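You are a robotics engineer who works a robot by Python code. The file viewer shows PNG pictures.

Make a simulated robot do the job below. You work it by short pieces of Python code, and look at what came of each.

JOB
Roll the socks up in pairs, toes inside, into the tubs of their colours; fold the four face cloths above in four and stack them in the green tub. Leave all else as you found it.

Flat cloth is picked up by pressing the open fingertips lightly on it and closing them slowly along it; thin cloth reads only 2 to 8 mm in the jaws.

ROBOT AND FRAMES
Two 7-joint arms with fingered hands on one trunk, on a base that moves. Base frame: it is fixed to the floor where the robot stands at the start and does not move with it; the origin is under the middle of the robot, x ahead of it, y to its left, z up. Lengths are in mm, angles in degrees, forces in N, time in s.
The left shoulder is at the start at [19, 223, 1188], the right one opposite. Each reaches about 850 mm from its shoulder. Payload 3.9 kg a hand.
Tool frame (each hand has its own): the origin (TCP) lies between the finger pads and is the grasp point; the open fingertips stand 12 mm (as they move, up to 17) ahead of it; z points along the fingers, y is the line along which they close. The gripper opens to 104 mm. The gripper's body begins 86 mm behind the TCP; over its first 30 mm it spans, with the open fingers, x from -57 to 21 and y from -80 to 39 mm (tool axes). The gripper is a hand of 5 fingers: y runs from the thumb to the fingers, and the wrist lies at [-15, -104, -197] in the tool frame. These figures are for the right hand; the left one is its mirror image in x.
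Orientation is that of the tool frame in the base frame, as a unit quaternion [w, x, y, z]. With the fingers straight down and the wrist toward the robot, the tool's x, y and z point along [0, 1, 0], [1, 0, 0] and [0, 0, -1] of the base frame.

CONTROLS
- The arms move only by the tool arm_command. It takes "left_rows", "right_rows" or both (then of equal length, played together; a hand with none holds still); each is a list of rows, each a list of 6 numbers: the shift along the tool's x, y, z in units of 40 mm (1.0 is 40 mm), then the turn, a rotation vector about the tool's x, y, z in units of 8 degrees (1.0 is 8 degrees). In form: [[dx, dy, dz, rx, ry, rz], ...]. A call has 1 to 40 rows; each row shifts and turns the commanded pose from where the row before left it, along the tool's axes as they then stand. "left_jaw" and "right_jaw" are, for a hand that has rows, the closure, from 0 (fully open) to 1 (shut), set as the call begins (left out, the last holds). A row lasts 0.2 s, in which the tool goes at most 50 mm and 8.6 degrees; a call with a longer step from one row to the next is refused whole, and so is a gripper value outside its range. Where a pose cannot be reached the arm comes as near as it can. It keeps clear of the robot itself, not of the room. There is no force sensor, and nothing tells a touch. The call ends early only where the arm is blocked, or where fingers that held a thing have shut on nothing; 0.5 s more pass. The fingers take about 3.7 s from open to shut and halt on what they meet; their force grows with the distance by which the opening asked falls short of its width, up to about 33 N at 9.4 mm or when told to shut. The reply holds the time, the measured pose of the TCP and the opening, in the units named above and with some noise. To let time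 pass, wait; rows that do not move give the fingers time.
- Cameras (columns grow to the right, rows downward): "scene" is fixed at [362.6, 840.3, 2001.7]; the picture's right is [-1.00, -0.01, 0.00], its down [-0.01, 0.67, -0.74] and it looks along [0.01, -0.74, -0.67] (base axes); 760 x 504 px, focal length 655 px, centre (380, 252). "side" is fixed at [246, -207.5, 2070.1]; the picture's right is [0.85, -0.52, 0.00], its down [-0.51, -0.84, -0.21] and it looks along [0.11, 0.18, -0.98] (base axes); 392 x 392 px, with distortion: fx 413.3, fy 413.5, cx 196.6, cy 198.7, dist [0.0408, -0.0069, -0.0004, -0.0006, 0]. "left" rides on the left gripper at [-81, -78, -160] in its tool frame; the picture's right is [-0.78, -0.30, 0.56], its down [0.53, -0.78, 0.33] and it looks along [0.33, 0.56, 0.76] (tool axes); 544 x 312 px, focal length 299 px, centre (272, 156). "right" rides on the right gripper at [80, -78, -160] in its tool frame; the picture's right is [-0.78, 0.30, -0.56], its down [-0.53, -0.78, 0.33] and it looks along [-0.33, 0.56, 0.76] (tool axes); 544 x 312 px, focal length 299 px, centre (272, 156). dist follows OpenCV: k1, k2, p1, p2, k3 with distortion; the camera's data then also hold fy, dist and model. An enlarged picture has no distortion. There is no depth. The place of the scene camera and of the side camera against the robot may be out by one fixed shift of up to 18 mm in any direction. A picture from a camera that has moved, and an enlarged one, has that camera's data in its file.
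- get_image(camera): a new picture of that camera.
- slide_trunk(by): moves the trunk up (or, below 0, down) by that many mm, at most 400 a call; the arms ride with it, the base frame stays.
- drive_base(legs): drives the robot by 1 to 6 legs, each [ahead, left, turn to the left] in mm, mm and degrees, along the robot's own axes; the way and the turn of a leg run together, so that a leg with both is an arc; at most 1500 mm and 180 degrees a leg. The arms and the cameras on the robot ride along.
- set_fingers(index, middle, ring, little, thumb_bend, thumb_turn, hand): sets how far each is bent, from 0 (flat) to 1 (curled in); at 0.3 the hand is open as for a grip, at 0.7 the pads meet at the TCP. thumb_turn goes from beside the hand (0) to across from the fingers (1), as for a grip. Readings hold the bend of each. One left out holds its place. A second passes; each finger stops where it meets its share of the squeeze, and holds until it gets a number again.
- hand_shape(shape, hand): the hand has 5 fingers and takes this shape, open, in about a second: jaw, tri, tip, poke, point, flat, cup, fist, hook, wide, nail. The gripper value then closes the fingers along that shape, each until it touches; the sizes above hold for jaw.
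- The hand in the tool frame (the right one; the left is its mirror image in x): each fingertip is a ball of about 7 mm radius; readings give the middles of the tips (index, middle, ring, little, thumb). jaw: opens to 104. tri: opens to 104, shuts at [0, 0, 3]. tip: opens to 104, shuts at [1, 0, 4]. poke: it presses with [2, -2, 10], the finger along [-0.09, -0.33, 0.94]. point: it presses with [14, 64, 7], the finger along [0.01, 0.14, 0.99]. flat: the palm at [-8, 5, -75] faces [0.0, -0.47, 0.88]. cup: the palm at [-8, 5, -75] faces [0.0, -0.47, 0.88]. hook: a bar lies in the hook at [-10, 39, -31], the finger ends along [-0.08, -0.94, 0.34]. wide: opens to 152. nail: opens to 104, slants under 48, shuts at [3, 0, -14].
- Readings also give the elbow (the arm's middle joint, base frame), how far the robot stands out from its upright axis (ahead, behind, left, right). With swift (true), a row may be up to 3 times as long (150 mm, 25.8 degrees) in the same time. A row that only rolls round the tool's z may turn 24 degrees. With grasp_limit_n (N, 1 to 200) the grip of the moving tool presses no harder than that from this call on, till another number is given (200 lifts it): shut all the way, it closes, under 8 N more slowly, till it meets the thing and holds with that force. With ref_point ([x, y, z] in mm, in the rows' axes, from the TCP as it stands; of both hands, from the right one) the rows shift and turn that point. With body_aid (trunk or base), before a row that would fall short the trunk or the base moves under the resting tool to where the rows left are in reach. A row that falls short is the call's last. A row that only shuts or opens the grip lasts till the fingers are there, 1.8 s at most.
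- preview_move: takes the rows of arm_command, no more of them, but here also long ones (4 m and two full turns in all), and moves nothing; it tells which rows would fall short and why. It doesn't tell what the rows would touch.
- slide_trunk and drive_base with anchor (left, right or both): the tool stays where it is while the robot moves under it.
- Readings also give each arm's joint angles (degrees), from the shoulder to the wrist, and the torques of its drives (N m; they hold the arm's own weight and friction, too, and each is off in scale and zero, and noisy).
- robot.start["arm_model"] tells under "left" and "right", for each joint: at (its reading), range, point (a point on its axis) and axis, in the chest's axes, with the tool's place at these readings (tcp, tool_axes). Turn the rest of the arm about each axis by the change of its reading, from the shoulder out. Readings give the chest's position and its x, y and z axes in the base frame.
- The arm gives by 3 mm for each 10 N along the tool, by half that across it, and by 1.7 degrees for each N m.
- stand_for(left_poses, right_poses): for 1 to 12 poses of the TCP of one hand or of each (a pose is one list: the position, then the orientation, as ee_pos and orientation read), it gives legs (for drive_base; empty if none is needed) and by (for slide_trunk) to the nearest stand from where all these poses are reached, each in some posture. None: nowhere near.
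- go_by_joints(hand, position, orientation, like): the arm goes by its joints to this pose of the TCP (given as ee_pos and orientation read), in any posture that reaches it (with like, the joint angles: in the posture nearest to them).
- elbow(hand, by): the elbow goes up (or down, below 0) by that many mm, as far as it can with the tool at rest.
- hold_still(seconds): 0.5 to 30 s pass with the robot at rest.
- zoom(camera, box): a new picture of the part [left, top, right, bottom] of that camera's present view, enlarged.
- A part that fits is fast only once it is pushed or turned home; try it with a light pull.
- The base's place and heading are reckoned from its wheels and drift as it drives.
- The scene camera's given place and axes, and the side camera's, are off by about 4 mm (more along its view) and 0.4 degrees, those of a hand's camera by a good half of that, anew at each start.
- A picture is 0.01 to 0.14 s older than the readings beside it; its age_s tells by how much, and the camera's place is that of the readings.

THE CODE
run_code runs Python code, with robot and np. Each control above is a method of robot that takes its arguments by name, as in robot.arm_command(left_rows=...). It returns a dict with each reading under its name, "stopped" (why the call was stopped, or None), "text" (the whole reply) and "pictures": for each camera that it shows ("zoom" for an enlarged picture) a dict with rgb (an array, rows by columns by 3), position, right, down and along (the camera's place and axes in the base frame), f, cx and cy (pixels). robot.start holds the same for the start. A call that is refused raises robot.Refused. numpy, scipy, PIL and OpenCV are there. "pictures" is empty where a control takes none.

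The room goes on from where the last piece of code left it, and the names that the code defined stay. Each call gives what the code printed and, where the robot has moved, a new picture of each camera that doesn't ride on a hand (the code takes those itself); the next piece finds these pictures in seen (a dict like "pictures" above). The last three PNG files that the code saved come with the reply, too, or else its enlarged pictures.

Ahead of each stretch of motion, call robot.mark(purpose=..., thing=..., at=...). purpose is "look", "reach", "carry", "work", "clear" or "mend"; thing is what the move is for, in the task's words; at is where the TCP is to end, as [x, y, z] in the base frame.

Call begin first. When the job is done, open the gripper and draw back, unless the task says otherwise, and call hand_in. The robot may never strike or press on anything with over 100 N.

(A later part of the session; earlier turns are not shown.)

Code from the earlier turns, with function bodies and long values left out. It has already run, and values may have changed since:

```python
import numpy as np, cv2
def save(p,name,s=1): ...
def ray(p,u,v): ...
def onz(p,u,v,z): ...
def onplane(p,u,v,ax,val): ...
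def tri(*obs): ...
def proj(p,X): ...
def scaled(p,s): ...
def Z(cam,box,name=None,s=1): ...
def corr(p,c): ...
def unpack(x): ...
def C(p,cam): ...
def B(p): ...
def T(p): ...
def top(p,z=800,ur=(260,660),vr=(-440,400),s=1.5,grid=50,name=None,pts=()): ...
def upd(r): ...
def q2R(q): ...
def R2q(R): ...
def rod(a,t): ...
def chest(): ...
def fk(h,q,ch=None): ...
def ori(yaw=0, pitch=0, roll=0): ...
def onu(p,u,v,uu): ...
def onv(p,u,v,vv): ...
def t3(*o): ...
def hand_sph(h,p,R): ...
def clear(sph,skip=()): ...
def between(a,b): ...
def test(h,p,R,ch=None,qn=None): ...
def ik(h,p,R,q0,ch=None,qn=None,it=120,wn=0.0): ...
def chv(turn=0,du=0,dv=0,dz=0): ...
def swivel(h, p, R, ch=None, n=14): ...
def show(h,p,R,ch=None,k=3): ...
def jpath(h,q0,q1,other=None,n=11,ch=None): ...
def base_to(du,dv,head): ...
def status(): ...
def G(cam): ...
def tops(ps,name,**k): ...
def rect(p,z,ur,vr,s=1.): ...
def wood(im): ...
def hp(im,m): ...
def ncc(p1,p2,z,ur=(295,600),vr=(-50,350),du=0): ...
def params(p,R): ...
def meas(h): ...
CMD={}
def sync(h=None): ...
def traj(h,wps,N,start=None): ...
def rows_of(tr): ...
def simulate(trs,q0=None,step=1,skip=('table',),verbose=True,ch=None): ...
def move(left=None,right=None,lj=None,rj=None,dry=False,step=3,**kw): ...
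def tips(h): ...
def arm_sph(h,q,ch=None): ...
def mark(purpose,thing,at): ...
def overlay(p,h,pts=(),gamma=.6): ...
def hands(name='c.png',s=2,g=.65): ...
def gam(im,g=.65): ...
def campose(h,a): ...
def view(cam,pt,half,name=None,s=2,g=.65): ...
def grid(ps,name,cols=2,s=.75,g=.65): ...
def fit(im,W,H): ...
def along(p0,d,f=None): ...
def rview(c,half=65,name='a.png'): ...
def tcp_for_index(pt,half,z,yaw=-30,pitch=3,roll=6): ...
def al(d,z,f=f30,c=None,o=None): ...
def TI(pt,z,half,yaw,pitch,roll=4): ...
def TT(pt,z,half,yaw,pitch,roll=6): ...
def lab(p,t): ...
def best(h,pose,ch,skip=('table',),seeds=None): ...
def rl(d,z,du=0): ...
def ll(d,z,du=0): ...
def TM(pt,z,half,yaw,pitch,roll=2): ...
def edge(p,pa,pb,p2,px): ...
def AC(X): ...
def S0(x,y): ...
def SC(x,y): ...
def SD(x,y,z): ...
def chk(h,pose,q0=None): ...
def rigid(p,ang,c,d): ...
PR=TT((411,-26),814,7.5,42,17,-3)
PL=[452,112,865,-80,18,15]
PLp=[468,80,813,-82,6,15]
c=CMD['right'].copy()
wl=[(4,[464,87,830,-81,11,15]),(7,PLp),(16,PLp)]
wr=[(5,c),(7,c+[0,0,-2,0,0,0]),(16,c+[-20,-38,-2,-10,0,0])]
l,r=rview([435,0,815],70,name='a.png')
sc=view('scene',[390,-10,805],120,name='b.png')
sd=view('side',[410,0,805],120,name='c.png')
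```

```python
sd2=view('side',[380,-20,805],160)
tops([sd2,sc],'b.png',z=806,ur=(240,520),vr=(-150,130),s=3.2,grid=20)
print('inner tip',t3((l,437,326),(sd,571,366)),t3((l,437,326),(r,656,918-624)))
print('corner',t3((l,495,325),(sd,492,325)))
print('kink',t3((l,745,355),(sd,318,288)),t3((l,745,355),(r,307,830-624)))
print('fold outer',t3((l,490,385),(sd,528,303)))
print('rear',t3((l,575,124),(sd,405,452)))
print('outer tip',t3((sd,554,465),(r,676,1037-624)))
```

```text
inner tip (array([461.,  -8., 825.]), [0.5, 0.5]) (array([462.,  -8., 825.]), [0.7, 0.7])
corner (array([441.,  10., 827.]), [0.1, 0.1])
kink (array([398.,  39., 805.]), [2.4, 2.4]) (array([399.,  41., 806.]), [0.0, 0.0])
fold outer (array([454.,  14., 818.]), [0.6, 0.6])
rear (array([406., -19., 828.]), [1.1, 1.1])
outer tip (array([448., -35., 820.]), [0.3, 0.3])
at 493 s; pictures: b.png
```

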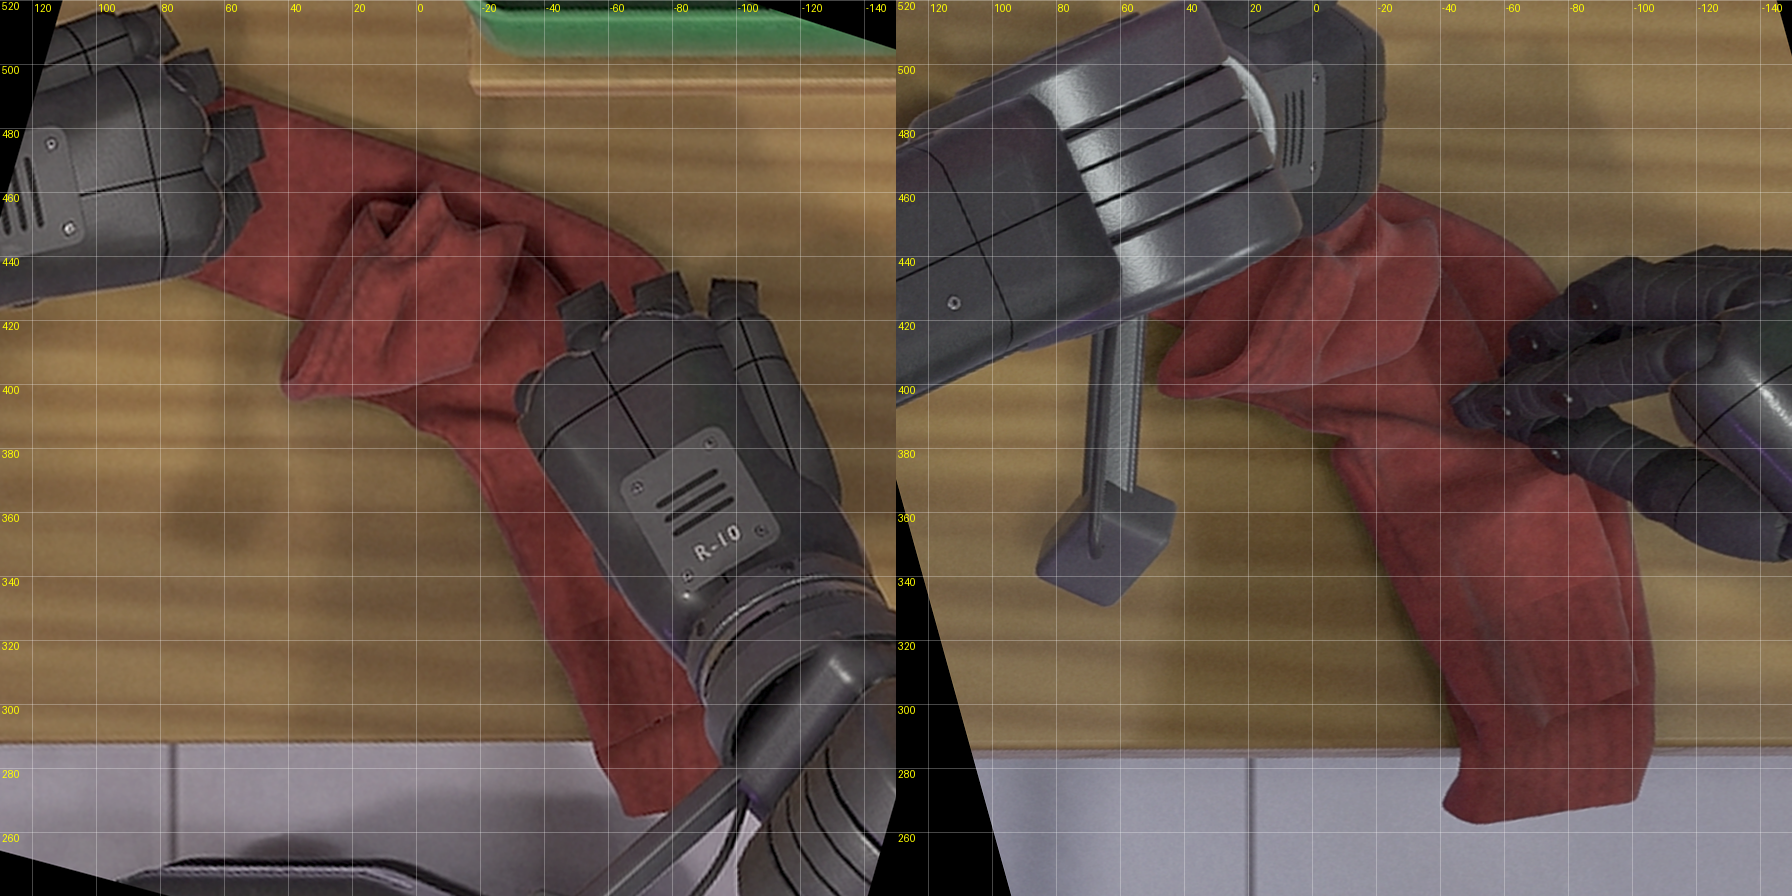

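```python
def TL(pt,z,half,yaw,pitch,roll): return TT(pt,z,half,yaw,pitch,roll)
PR=TT((364,-64),813,7.5,28,17,-3)
c=CMD['right'].copy()
wr=[(2,c+[-3,-1,11,0,0,0]),(5,np.array(PR)+[3,1,11,0,0,0]),(8,PR),(12,PR)]
PL=TL((452,16),838,19,-98,2,21);print(np.round(PL,1))
wl=[(3,[466,78,838,-84,8,16]),(8,[452,15,852,-94,8,20]),(12,PL)]
move(left=wl,right=wr,dry=True,step=2)
```

```text
[448.2  -2.5 841.6 -98.    2.   21. ]
max step 17.5 2.5
 0 l [ 68  21 -91  84  68 -33 -21] e0 [(37, 'lowcloth', 'wrist'), (97, 'tray', 'fore')] | r [ 20  60 -48 119  23 -35  33] e0 [(150, 'shelf', 'heel'), (152, 'rtable', 'elb')] | (57, 'fm', 'fm')
 2 l [ 69  23 -90  86  70 -33 -22] e0 [(35, 'lowcloth', 'wrist'), (104, 'tray', 'fore')] | r [ 21  61 -48 121  24 -36  33] e0 [(143, 'shelf', 'heel'), (152, 'bracket', 'palm')] | (58, 'fm', 'fm')
 4 l [ 70  22 -90  87  71 -33 -24] e0 [(36, 'lowcloth', 'flange'), (112, 'tray', 'fore')] | r [ 16  61 -45 125  18 -39  39] e0 [(151, 'rtable', 'elb'), (154, 'shelf', 'palm')] | (57, 'fm', 'fm')
 6 l [ 71  19 -91  86  72 -33 -27] e0 [(37, 'lowcloth', 'flange'), (114, 'tray', 'elb')] | r [ 14  60 -44 126  15 -40  41] e0 [(149, 'rtable', 'elb'), (161, 'shelf', 'palm')] | (34, 'fm', 'fm')
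 8 l [ 71  15 -91  84  74 -33 -31] e0 [(39, 'lowcloth', 'flange'), (114, 'tray', 'elb')] | r [ 13  60 -44 125  14 -39  41] e0 [(147, 'rtable', 'elb'), (168, 'shelf', 'palm')] | (21, 'fm', 'fm')
10 l [ 72  12 -92  81  75 -35 -33] e0 [(40, 'lowcloth', 'wrist'), (114, 'shelf', 'heel')] | r [ 13  60 -44 125  14 -39  41] e0 [(147, 'rtable', 'elb'), (168, 'shelf', 'palm')] | (11, 'fm', 'fm')
12 l [ 73   9 -93  79  75 -37 -34] e0 [(40, 'lowcloth', 'wrist'), (109, 'shelf', 'heel')] | r [ 13  60 -44 125  14 -39  41] e0 [(147, 'rtable', 'elb'), (168, 'shelf', 'palm')] | (3, 'fm', 'fm')
every row is in reach
left fingertips at the last pose, as now bent (base frame): [[428.0, -131.0, 838.0], [427.0, -112.0, 888.0], [439.0, -113.0, 902.0], [448.0, -115.0, 912.0], [438.0, -109.0, 838.0]]
right fingertips at the last pose, as now bent (base frame): [[344.0, -148.0, 814.0], [348.0, -165.0, 815.0], [347.0, -183.0, 818.0], [348.0, -197.0, 832.0], [340.0, -158.0, 813.0]]
at 493 s; pictures: scene, side
```

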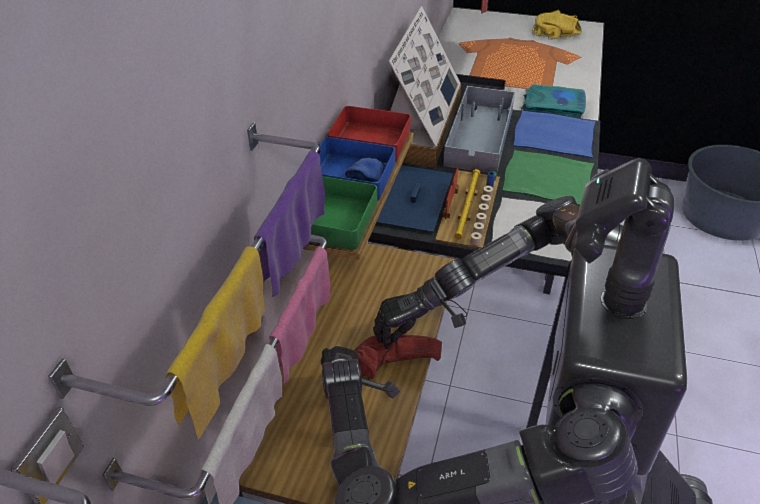

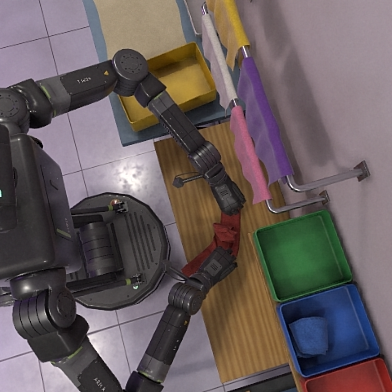

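```python
PR=TT((362,-64),813,7.5,28,20,-3)
c=CMD['right'].copy()
wr=[(2,c+[-3,-1,11,0,0,0]),(5,np.array(PR)+[3,1,11,0,0,0]),(8,PR),(12,PR)]
PL=TT((452,16),838,19,-98,2,18)
wl=[(3,[466,78,838,-84,8,16]),(8,[452,15,852,-94,8,18]),(12,PL)]
mark('mend','red socks',PL[:3])
move(left=wl,right=wr,lj=0.77,grasp_limit_n=200)
print(tips('right'));print(tips('left'))
l,r=rview([445,-2,825],40,name='a.png')
sc=view('scene',[390,-10,805],120,name='b.png')
```

```text
left at [448.1  -2.2 841.3 -97.8   2.2  17.8] off [-0.3  0.3 -0.4  0.2  0.2 -0.2] gap 24.5 elb [ 298.  390. 1082.]
right at [367.5 -60.3 817.1  28.   19.9  -3. ] off [ 0.3  0.8 -1.5  0.  -0.1  0. ] gap 0.0 elb [  22. -363. 1012.]
[[365.5 -54.3 813.8]
 [378.3 -69.3 814.6]
 [380.6 -85.3 818.3]
 [384.7 -99.3 831.8]
 [375.3 -59.4 820.6]]
[[446.1 -20.1 837.8]
 [442.7   3.4 888.9]
 [455.7   6.5 901.9]
 [465.7   6.4 910.7]
 [451.2  17.3 837.8]]
at 496 s; pictures: scene, side, a.png, b.png
```

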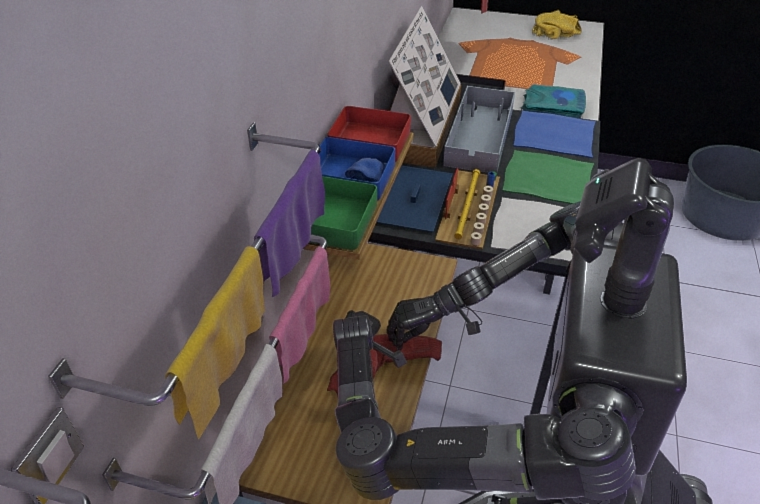

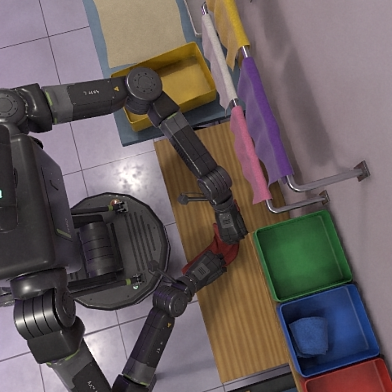

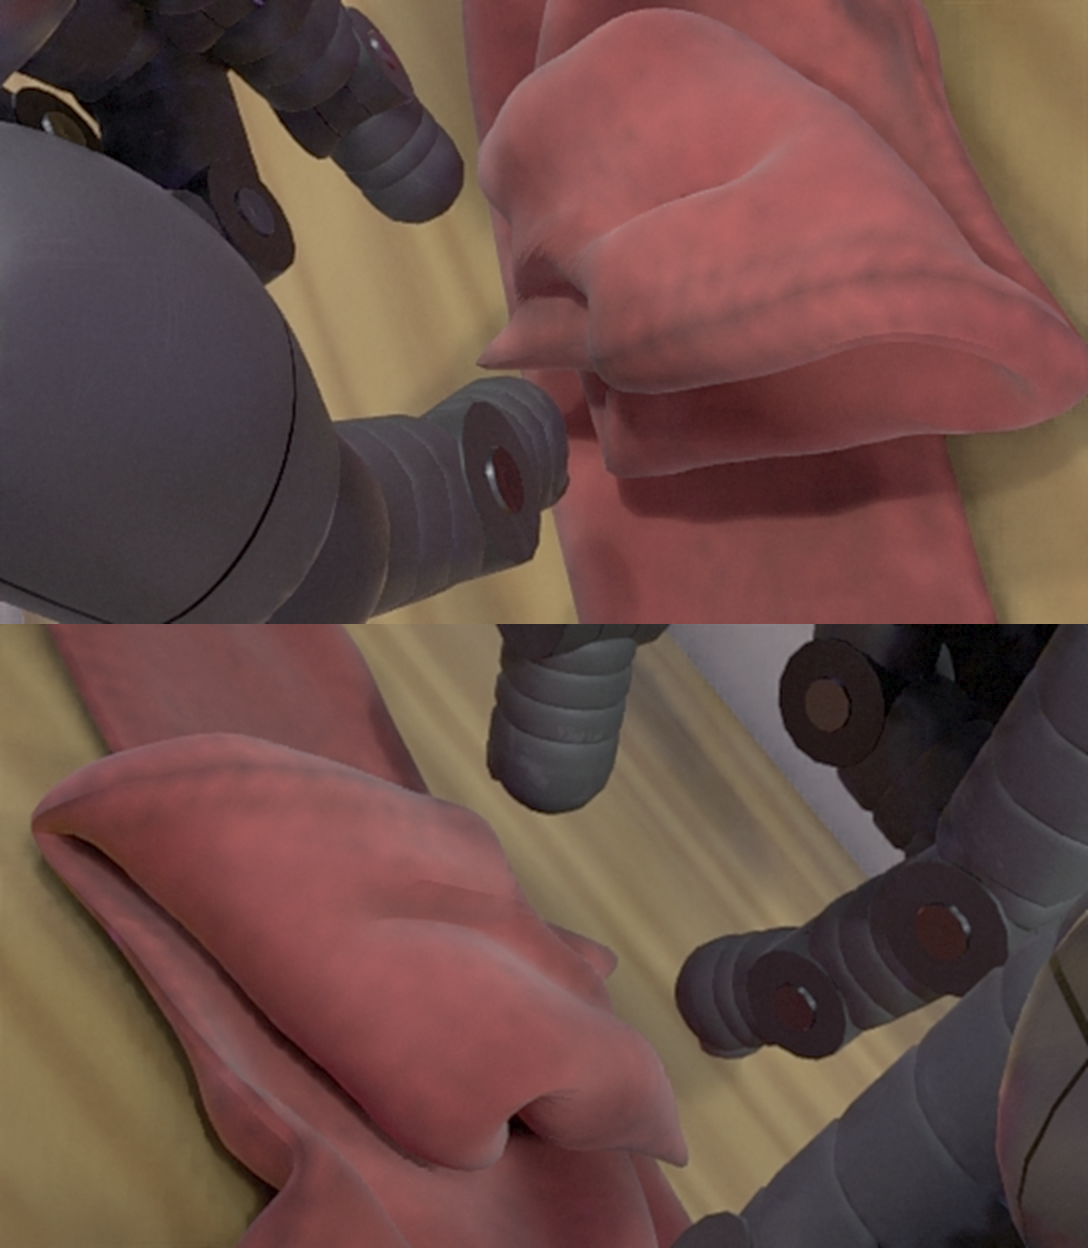

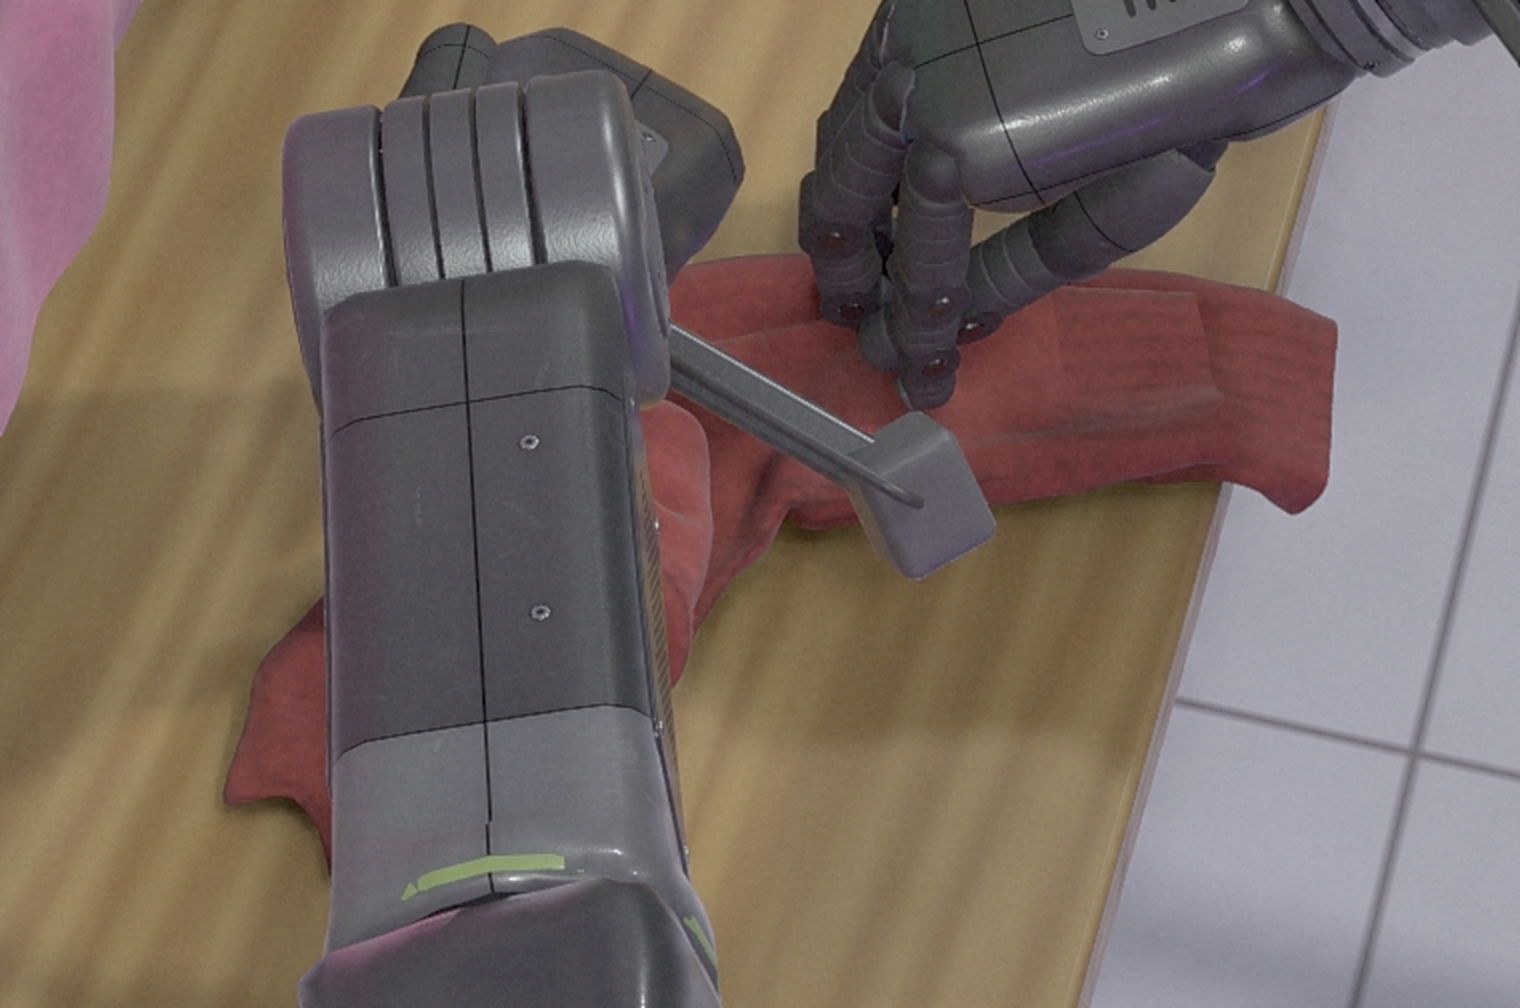

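```python
wl=[(3,TT((448,18),826,19,-98,-2,18)),(4,TT((448,18),825,19,-98,-2,18))]
c=CMD['right'].copy()
mark('mend','red socks',wl[-1][1][:3])
move(left=wl,right=[(4,c)],rj=0.93)
print(tips('left'));print(tips('right'))
l,r=rview([445,-2,822],35,name='a.png')
```

```text
left at [ 4.442e+02  4.000e-01  8.269e+02 -9.800e+01 -2.100e+00  1.780e+01] off [-0.1  1.2 -0.5  0.  -0.1 -0.2] gap 24.5 elb [ 299.  379. 1084.]
right at [367.6 -60.1 817.6  28.   19.9  -3. ] off [ 0.4  0.9 -1.   0.  -0.1  0. ] gap 7.4 elb [  22. -363. 1012.]
[[442.3 -17.1 822. ]
 [438.4   2.5 874.7]
 [451.3   4.5 888.1]
 [461.2   3.7 896.9]
 [447.4  20.2 825. ]]
[[373.9 -50.7 817.1]
 [382.9 -65.1 817.8]
 [388.9 -80.4 823.3]
 [394.4 -94.3 835.2]
 [360.9 -64.1 813.5]]
at 498 s; pictures: scene, side, a.png
```

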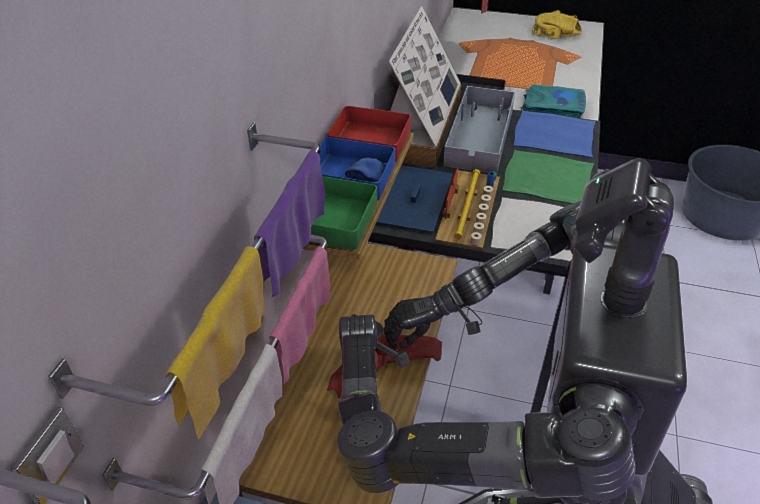

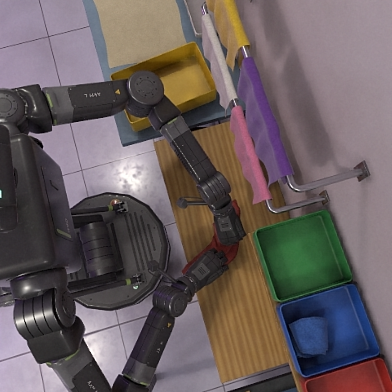

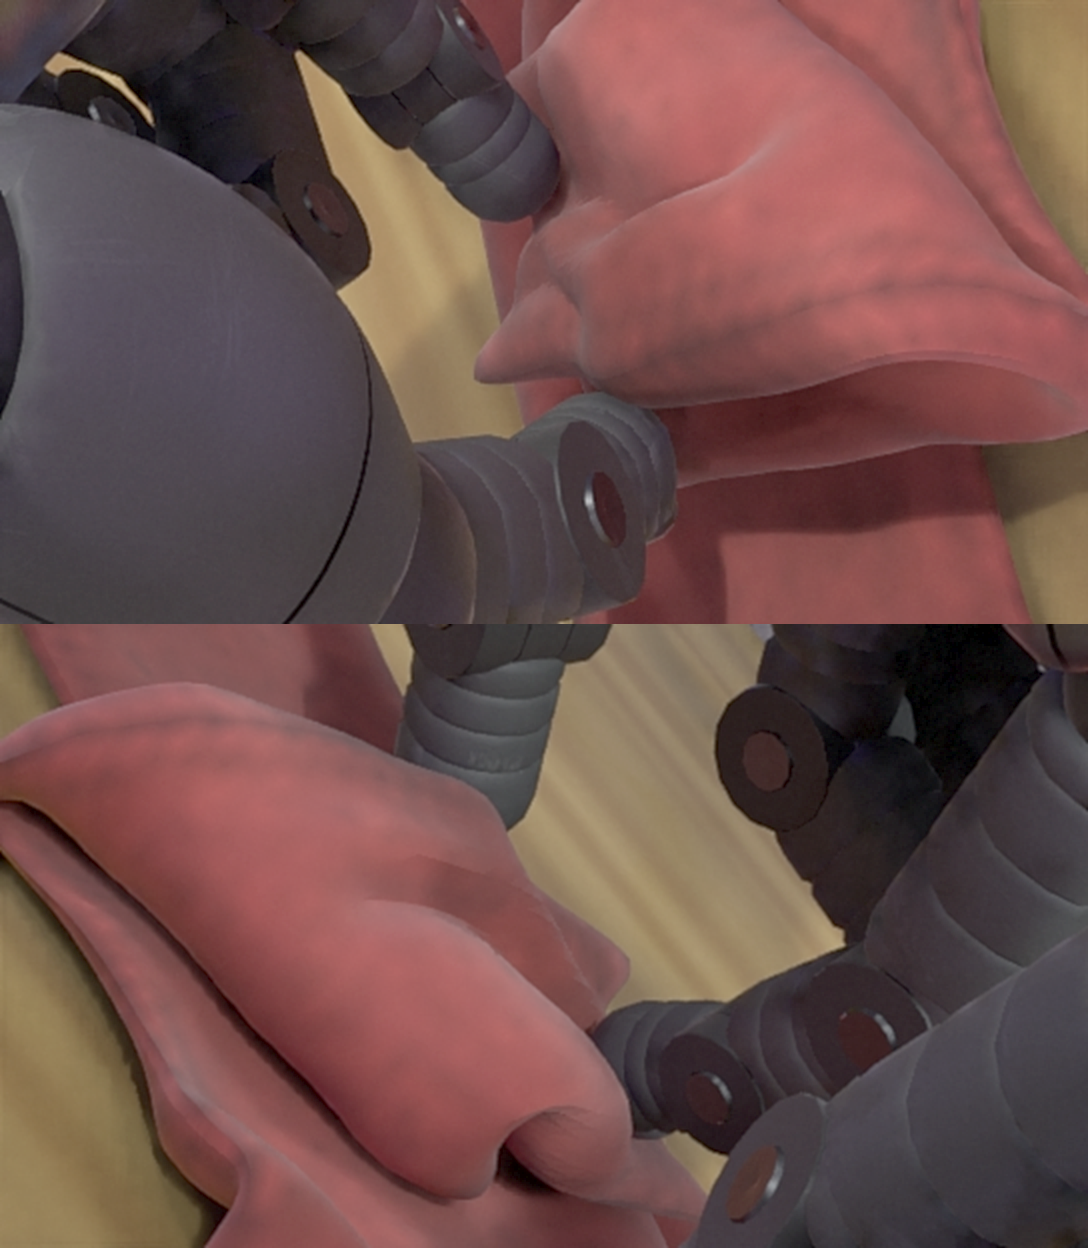

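```python
c=CMD['left'].copy()
wl=[(7,c+[-1,3,-0.5,0,0,0]),(9,c+[-1,3,-0.5,0,0,0]),(12,c+[0,10,12,2,3,0])]
mark('mend','red socks',wl[-1][1][:3])
move(left=wl,lj=1.0,grasp_limit_n=7)
print(tips('left'))
l,r=rview([440,10,825],45,name='a.png')
```

```text
left at [ 4.440e+02  9.300e+00  8.391e+02 -9.630e+01  8.000e-01  1.780e+01] off [-0.4  0.1 -0.3 -0.3 -0.2 -0.2] gap 0.0 elb [ 297.  399. 1084.]
[[443.4   4.8 833.8]
 [434.1  13.2 897.6]
 [448.5  13.7 909.9]
 [458.3  14.  917. ]
 [446.8  12.9 835.4]]
at 503 s; pictures: scene, side, a.png
```

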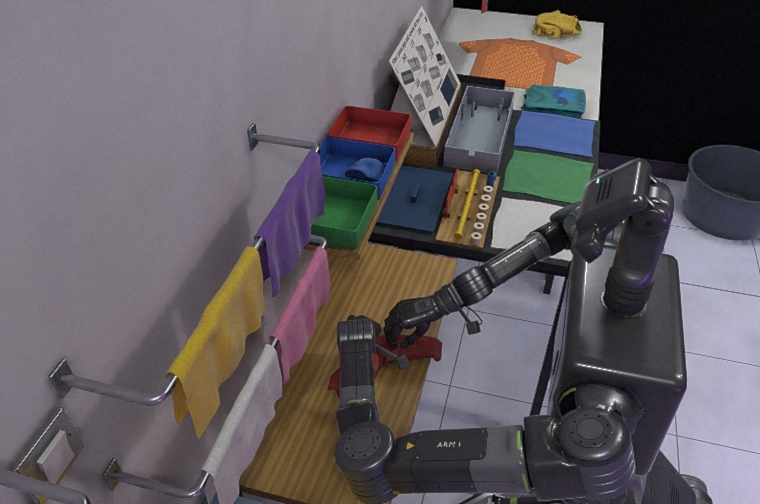

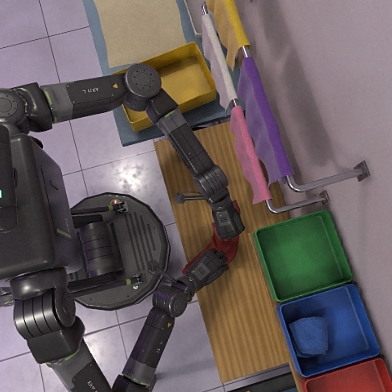

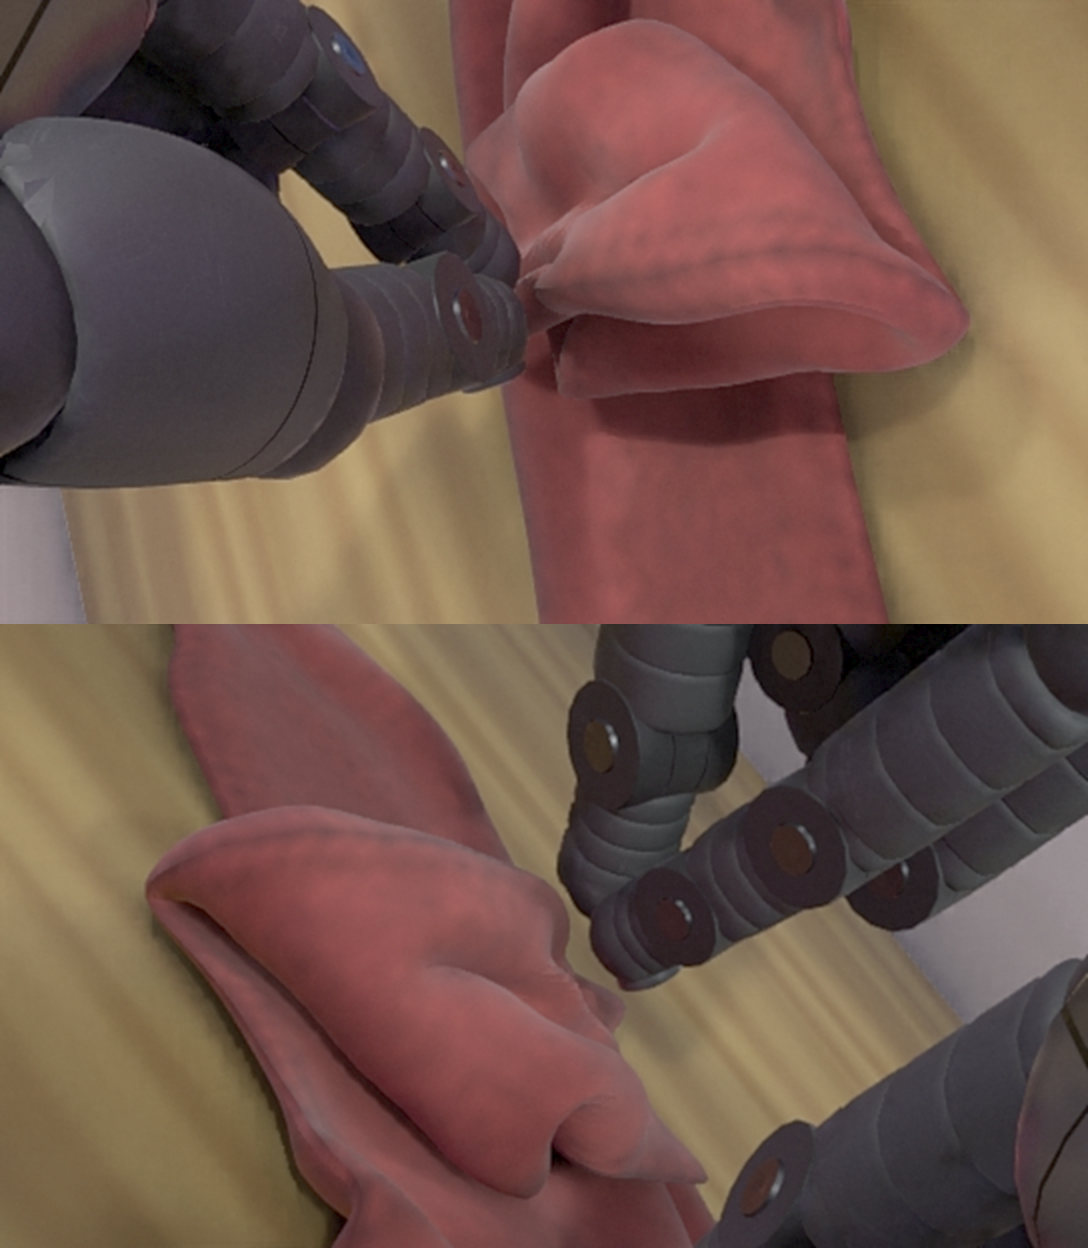

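```python
wl=[(2,[438,-4,838,-95,3,17]),(5,[435,-9,823.5,-95,4,16]),(9,[443,20,820,-88,5,16]),(12,[450,48,818,-82,5,16])]
move(left=wl,dry=True,step=3)
mark('mend','red socks',wl[-1][1][:3])
move(left=wl)
print(tips('left'))
l,r=rview([440,30,820],55,name='a.png')
sd=view('side',[420,20,805],110,name='c.png')
```

```text
max step 12.0 2.5
 0 l [ 73  11 -93  80  76 -39 -32] e0 [(39, 'lowcloth', 'wrist'), (114, 'shelf', 'heel')] | (8, 'fm', 'fm')
 3 l [ 72   9 -93  79  76 -38 -30] e0 [(43, 'lowcloth', 'wrist'), (113, 'shelf', 'heel')] | (-3, 'fm', 'fm')
 6 l [ 70   9 -93  78  75 -36 -31] e0 [(44, 'lowcloth', 'wrist'), (106, 'tray', 'elb')] | (0, 'kn', 'fm')
 9 l [ 70  14 -93  83  67 -35 -20] e0 [(50, 'lowcloth', 'wrist'), (104, 'tray', 'elb')] | (18, 'fm', 'fm')
12 l [ 69  18 -92  86  59 -36 -10] e0 [(56, 'lowcloth', 'wrist'), (100, 'tray', 'fore')] | (41, 'fm', 'fm')
every row is in reach
left fingertips at the last pose, as now bent (base frame): [[446.0, -77.0, 814.0], [441.0, -63.0, 873.0], [455.0, -62.0, 885.0], [465.0, -61.0, 892.0], [450.0, -67.0, 815.0]]
left at [449.8  48.3 818.5 -82.1   5.1  15.9] off [-0.2  0.3  0.5 -0.1  0.1 -0.1] gap 0.0 elb [ 280.  439. 1062.]
[[448.5  44.6 814.1]
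 [440.6  54.3 877. ]
 [453.4  58.8 887.4]
 [464.3  62.4 895.2]
 [452.4  52.2 814.5]]
at 506 s; pictures: scene, side, a.png, c.png
```

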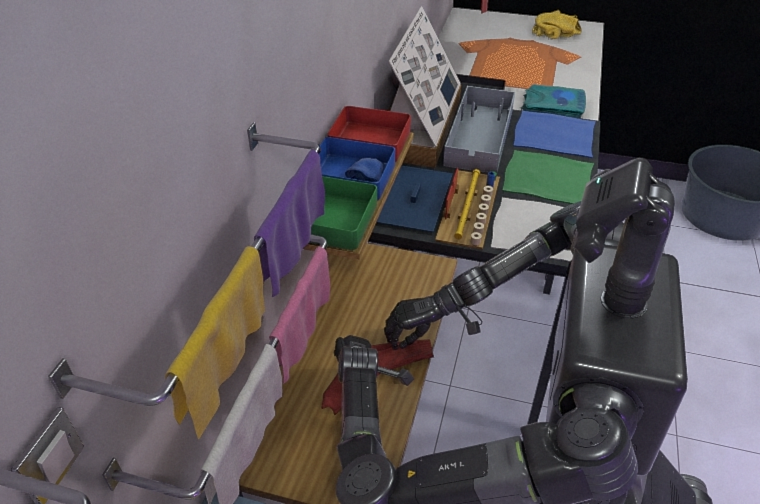

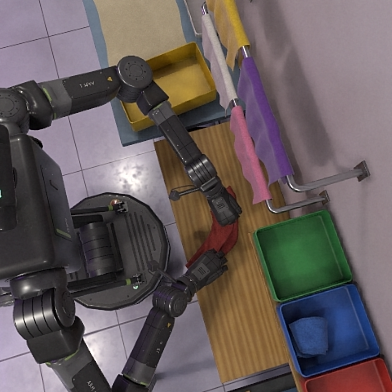

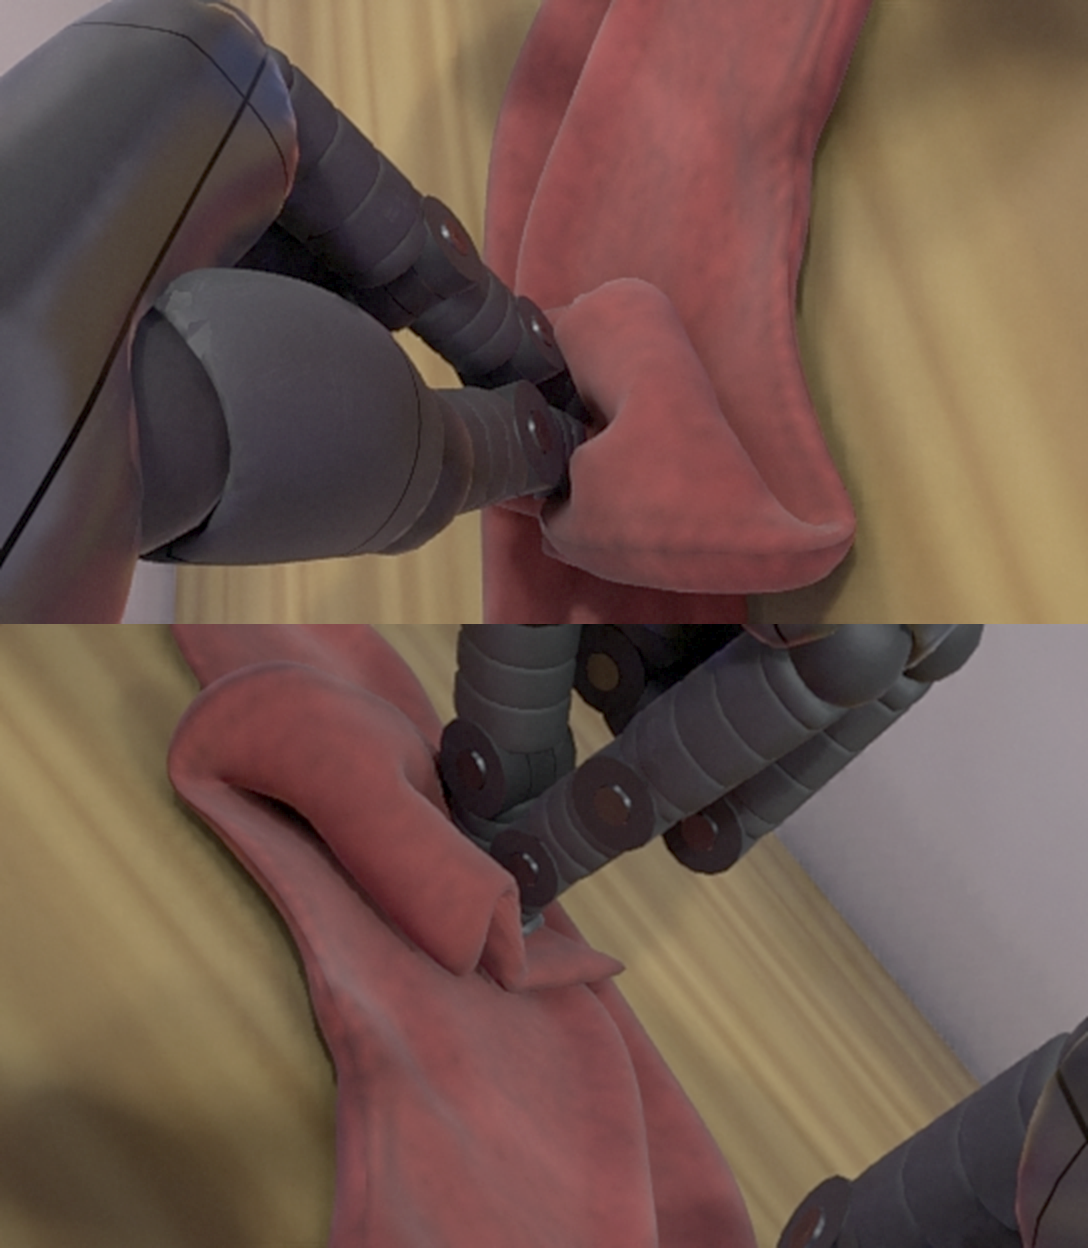

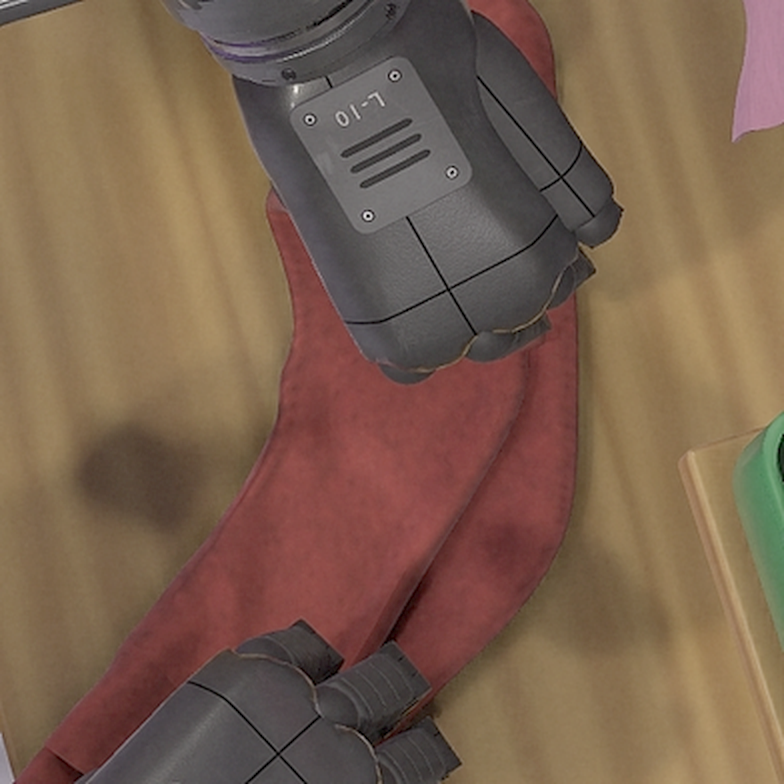

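```python
sd2=view('side',[400,30,805],170)
sc=view('scene',[400,30,805],130,name='a.png')
tops([sd2,sc],'b.png',z=806,ur=(260,520),vr=(-120,180),s=3.1,grid=20)
r2=view('right',[375,-45,808],45,name='c.png')
```

```text
at 506 s; pictures: a.png, b.png, c.png
```

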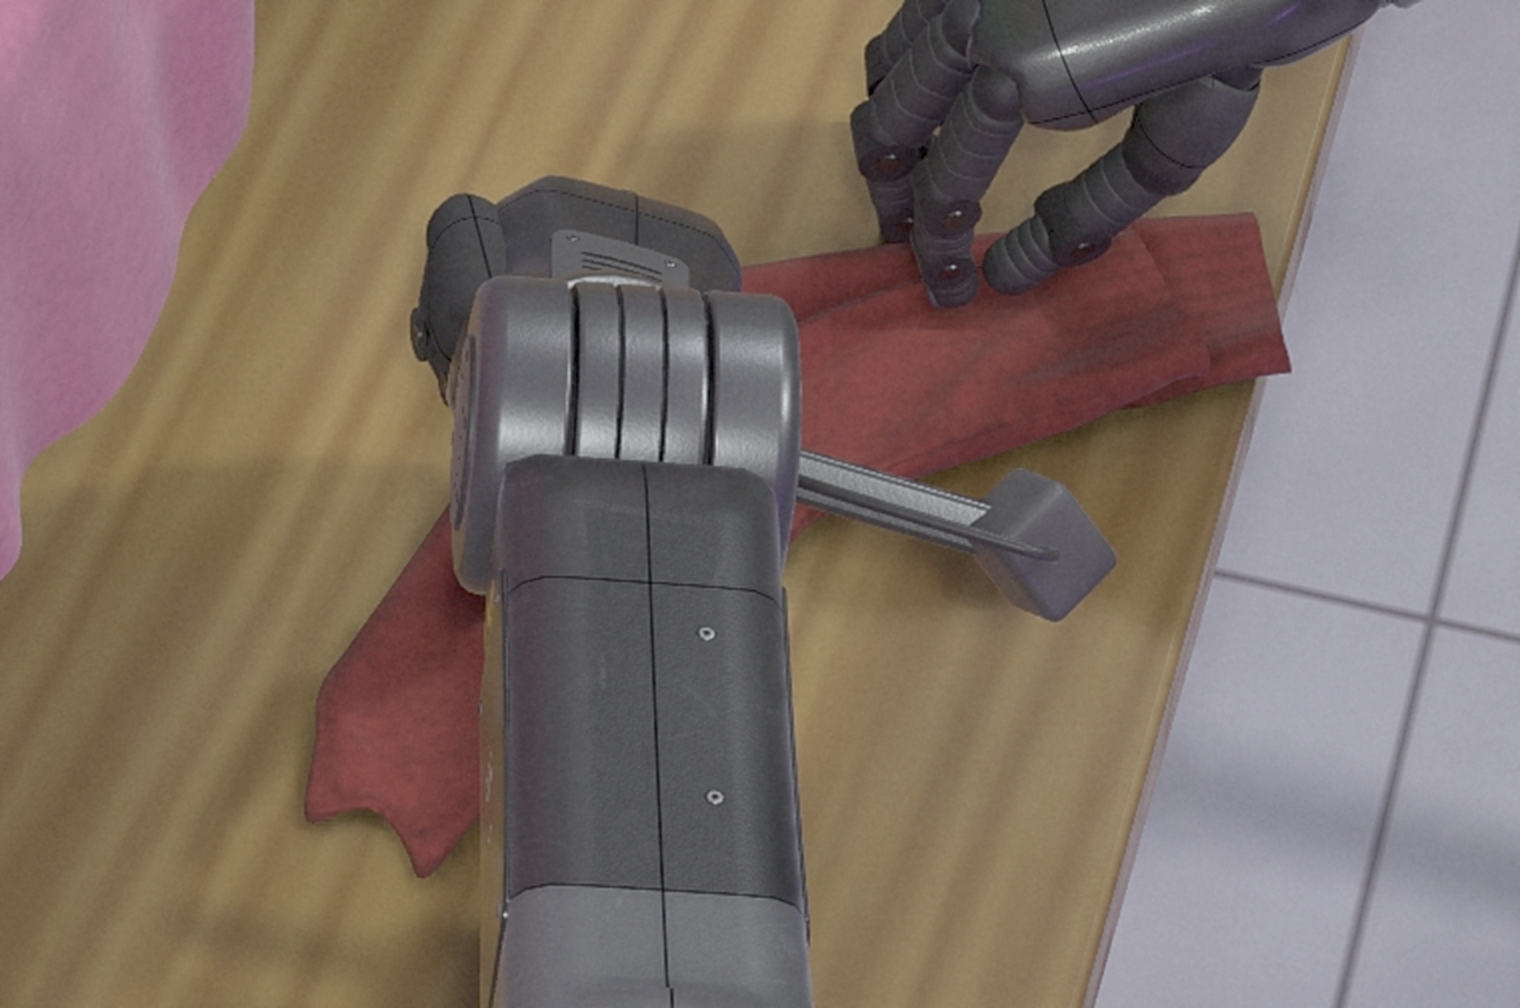

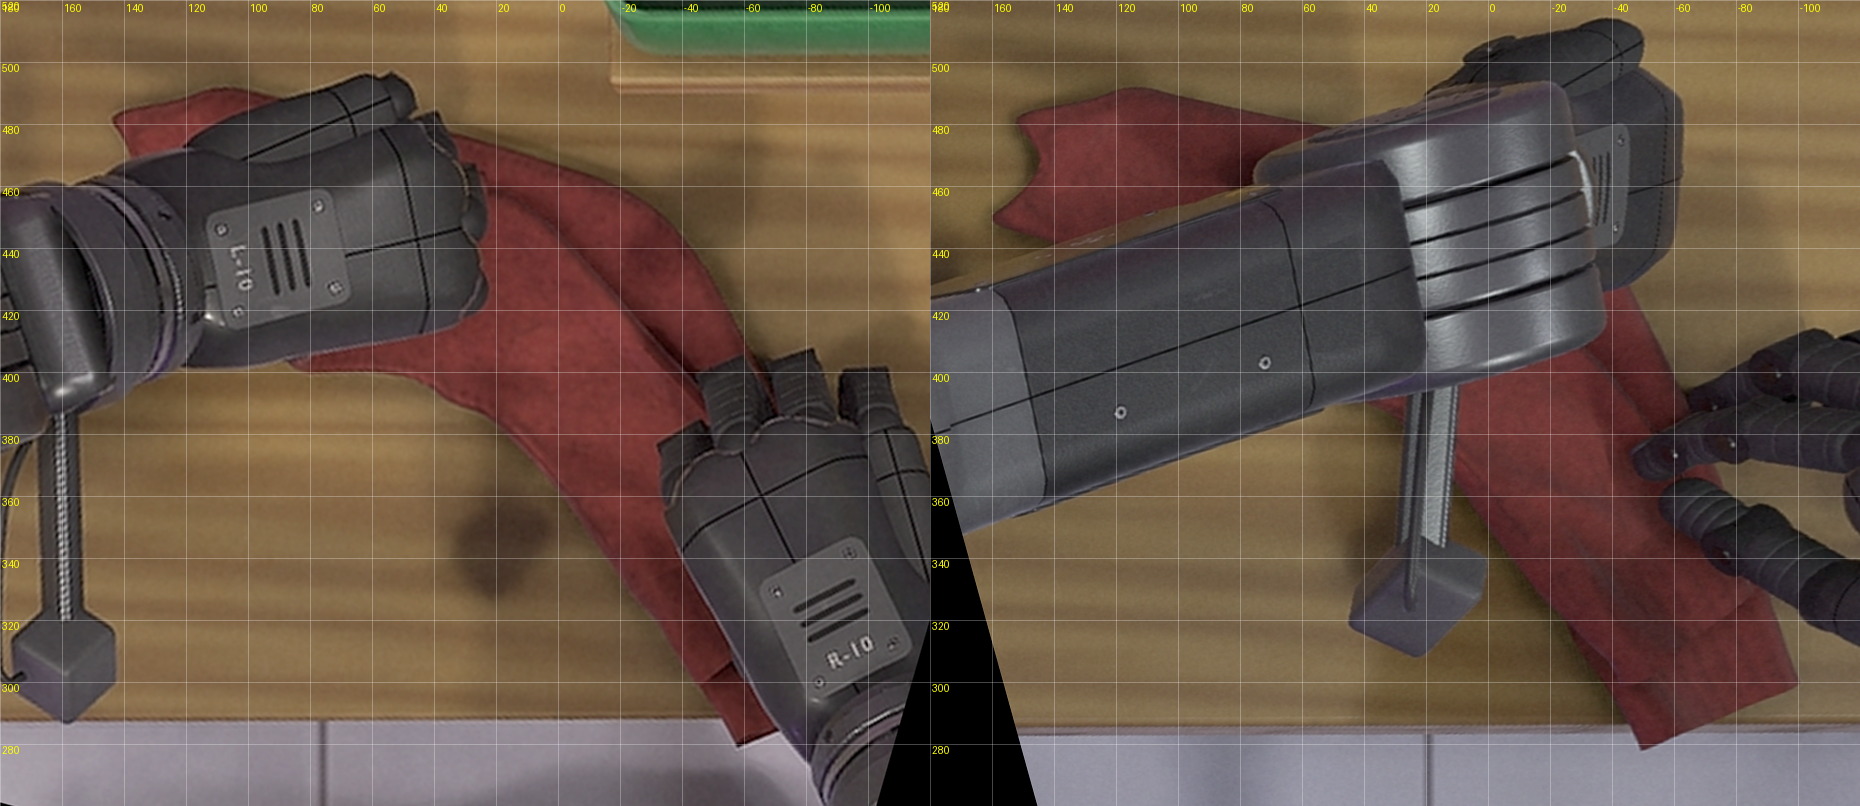

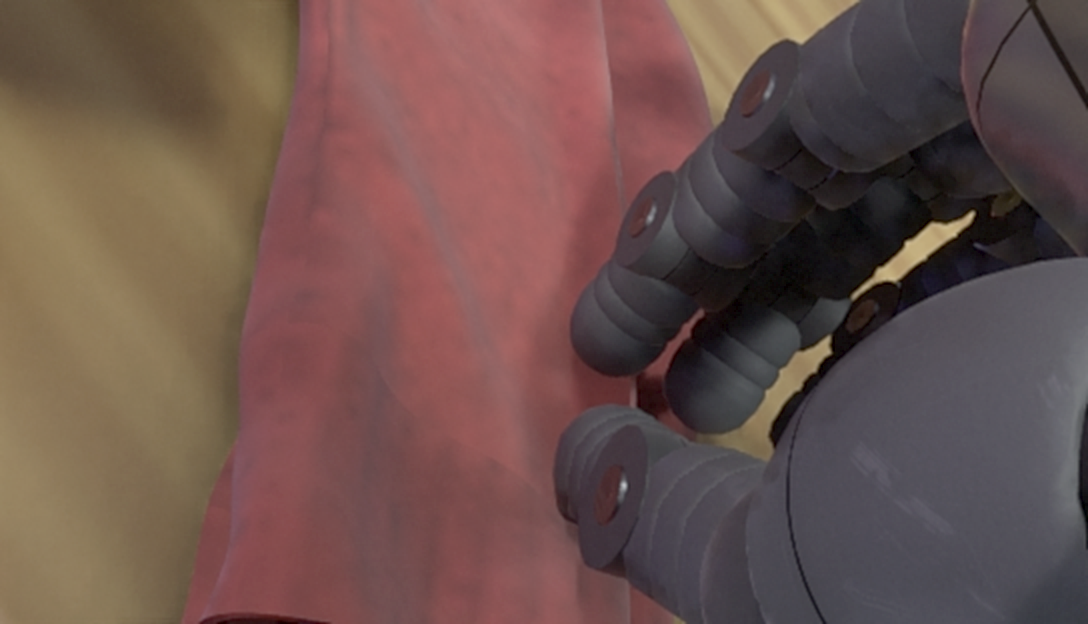

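```python
PR=TT((388,-24),809,11,38,8,-2)
c=CMD['right'].copy();cl=CMD['left'].copy()
wr=[(2,c+[1,2,9,1,-1,0]),(5,np.array(PR)+[-3,-4,14,-1,3,0]),(8,PR),(15,PR)]
wl=[(8,cl),(12,[456,72,817,-80,5,16]),(15,[460,92,816,-79,5,16])]
move(left=wl,right=wr,dry=True,step=4)
mark('mend','red socks',wl[-1][1][:3])
move(left=wl,right=wr)
print(tips('left'));print(tips('right'))
l,r=rview([445,75,815],55,name='a.png')
sd=view('side',[420,40,805],130,name='c.png')
```

```text
max step 20.6 5.0
 0 l [ 68  17 -92  86  59 -36 -10] e0 [(56, 'lowcloth', 'wrist'), (100, 'tray', 'fore')] | r [  8  60 -41 125   9 -36  43] e0 [(144, 'rtable', 'elb'), (174, 'shelf', 'palm')] | (42, 'fm', 'fm')
 4 l [ 68  17 -92  86  59 -36 -10] e0 [(56, 'lowcloth', 'wrist'), (100, 'tray', 'fore')] | r [ 26  57 -52 122  29 -42  29] e0 [(138, 'shelf', 'heel'), (142, 'lowcloth', 'kn')] | (8, 'kn', 'fm')
 8 l [ 68  17 -92  86  59 -36 -10] e0 [(56, 'lowcloth', 'wrist'), (100, 'tray', 'fore')] | r [ 33  53 -56 116  37 -47  22] e0 [(124, 'shelf', 'wrist'), (136, 'lowcloth', 'kn')] | (-7, 'fm', 'fm')
12 l [ 68  21 -91  88  58 -36 -10] e0 [(54, 'lowcloth', 'wrist'), (100, 'tray', 'fore')] | r [ 33  53 -56 116  37 -47  22] e0 [(124, 'shelf', 'wrist'), (136, 'lowcloth', 'kn')] | (4, 'fm', 'fm')
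15 l [ 68  24 -91  89  59 -35 -10] e0 [(52, 'lowcloth', 'wrist'), (97, 'tray', 'fore')] | r [ 33  53 -56 116  37 -47  22] e0 [(124, 'shelf', 'wrist'), (136, 'lowcloth', 'kn')] | (19, 'fm', 'fm')
every row is in reach
left fingertips at the last pose, as now bent (base frame): [[466.0, -36.0, 811.0], [461.0, -25.0, 874.0], [476.0, -23.0, 885.0], [486.0, -22.0, 893.0], [472.0, -29.0, 812.0]]
right fingertips at the last pose, as now bent (base frame): [[386.0, -111.0, 810.0], [392.0, -127.0, 810.0], [398.0, -142.0, 815.0], [404.0, -155.0, 828.0], [370.0, -123.0, 809.0]]
left at [460.1  92.5 816.3 -79.1   4.9  15.8] off [ 0.1  0.5  0.3 -0.1 -0.1 -0.2] gap 0.0 elb [ 271.  471. 1067.]
right at [397.  -16.6 815.7  38.    7.9  -2. ] off [ 0.8  0.8  2.  -0.  -0.1 -0. ] gap 8.4 elb [ 108. -337. 1014.]
[[459.   88.7 811.9]
 [450.7  97.9 874.8]
 [463.2 102.9 885.2]
 [474.  107.1 893. ]
 [463.   97.2 812.8]]
[[403.   -4.6 813.2]
 [412.2 -17.6 813.5]
 [423.2 -32.7 817.5]
 [431.9 -42.7 831. ]
 [389.6 -23.6 811.1]]
at 509 s; pictures: scene, side, a.png, c.png
```

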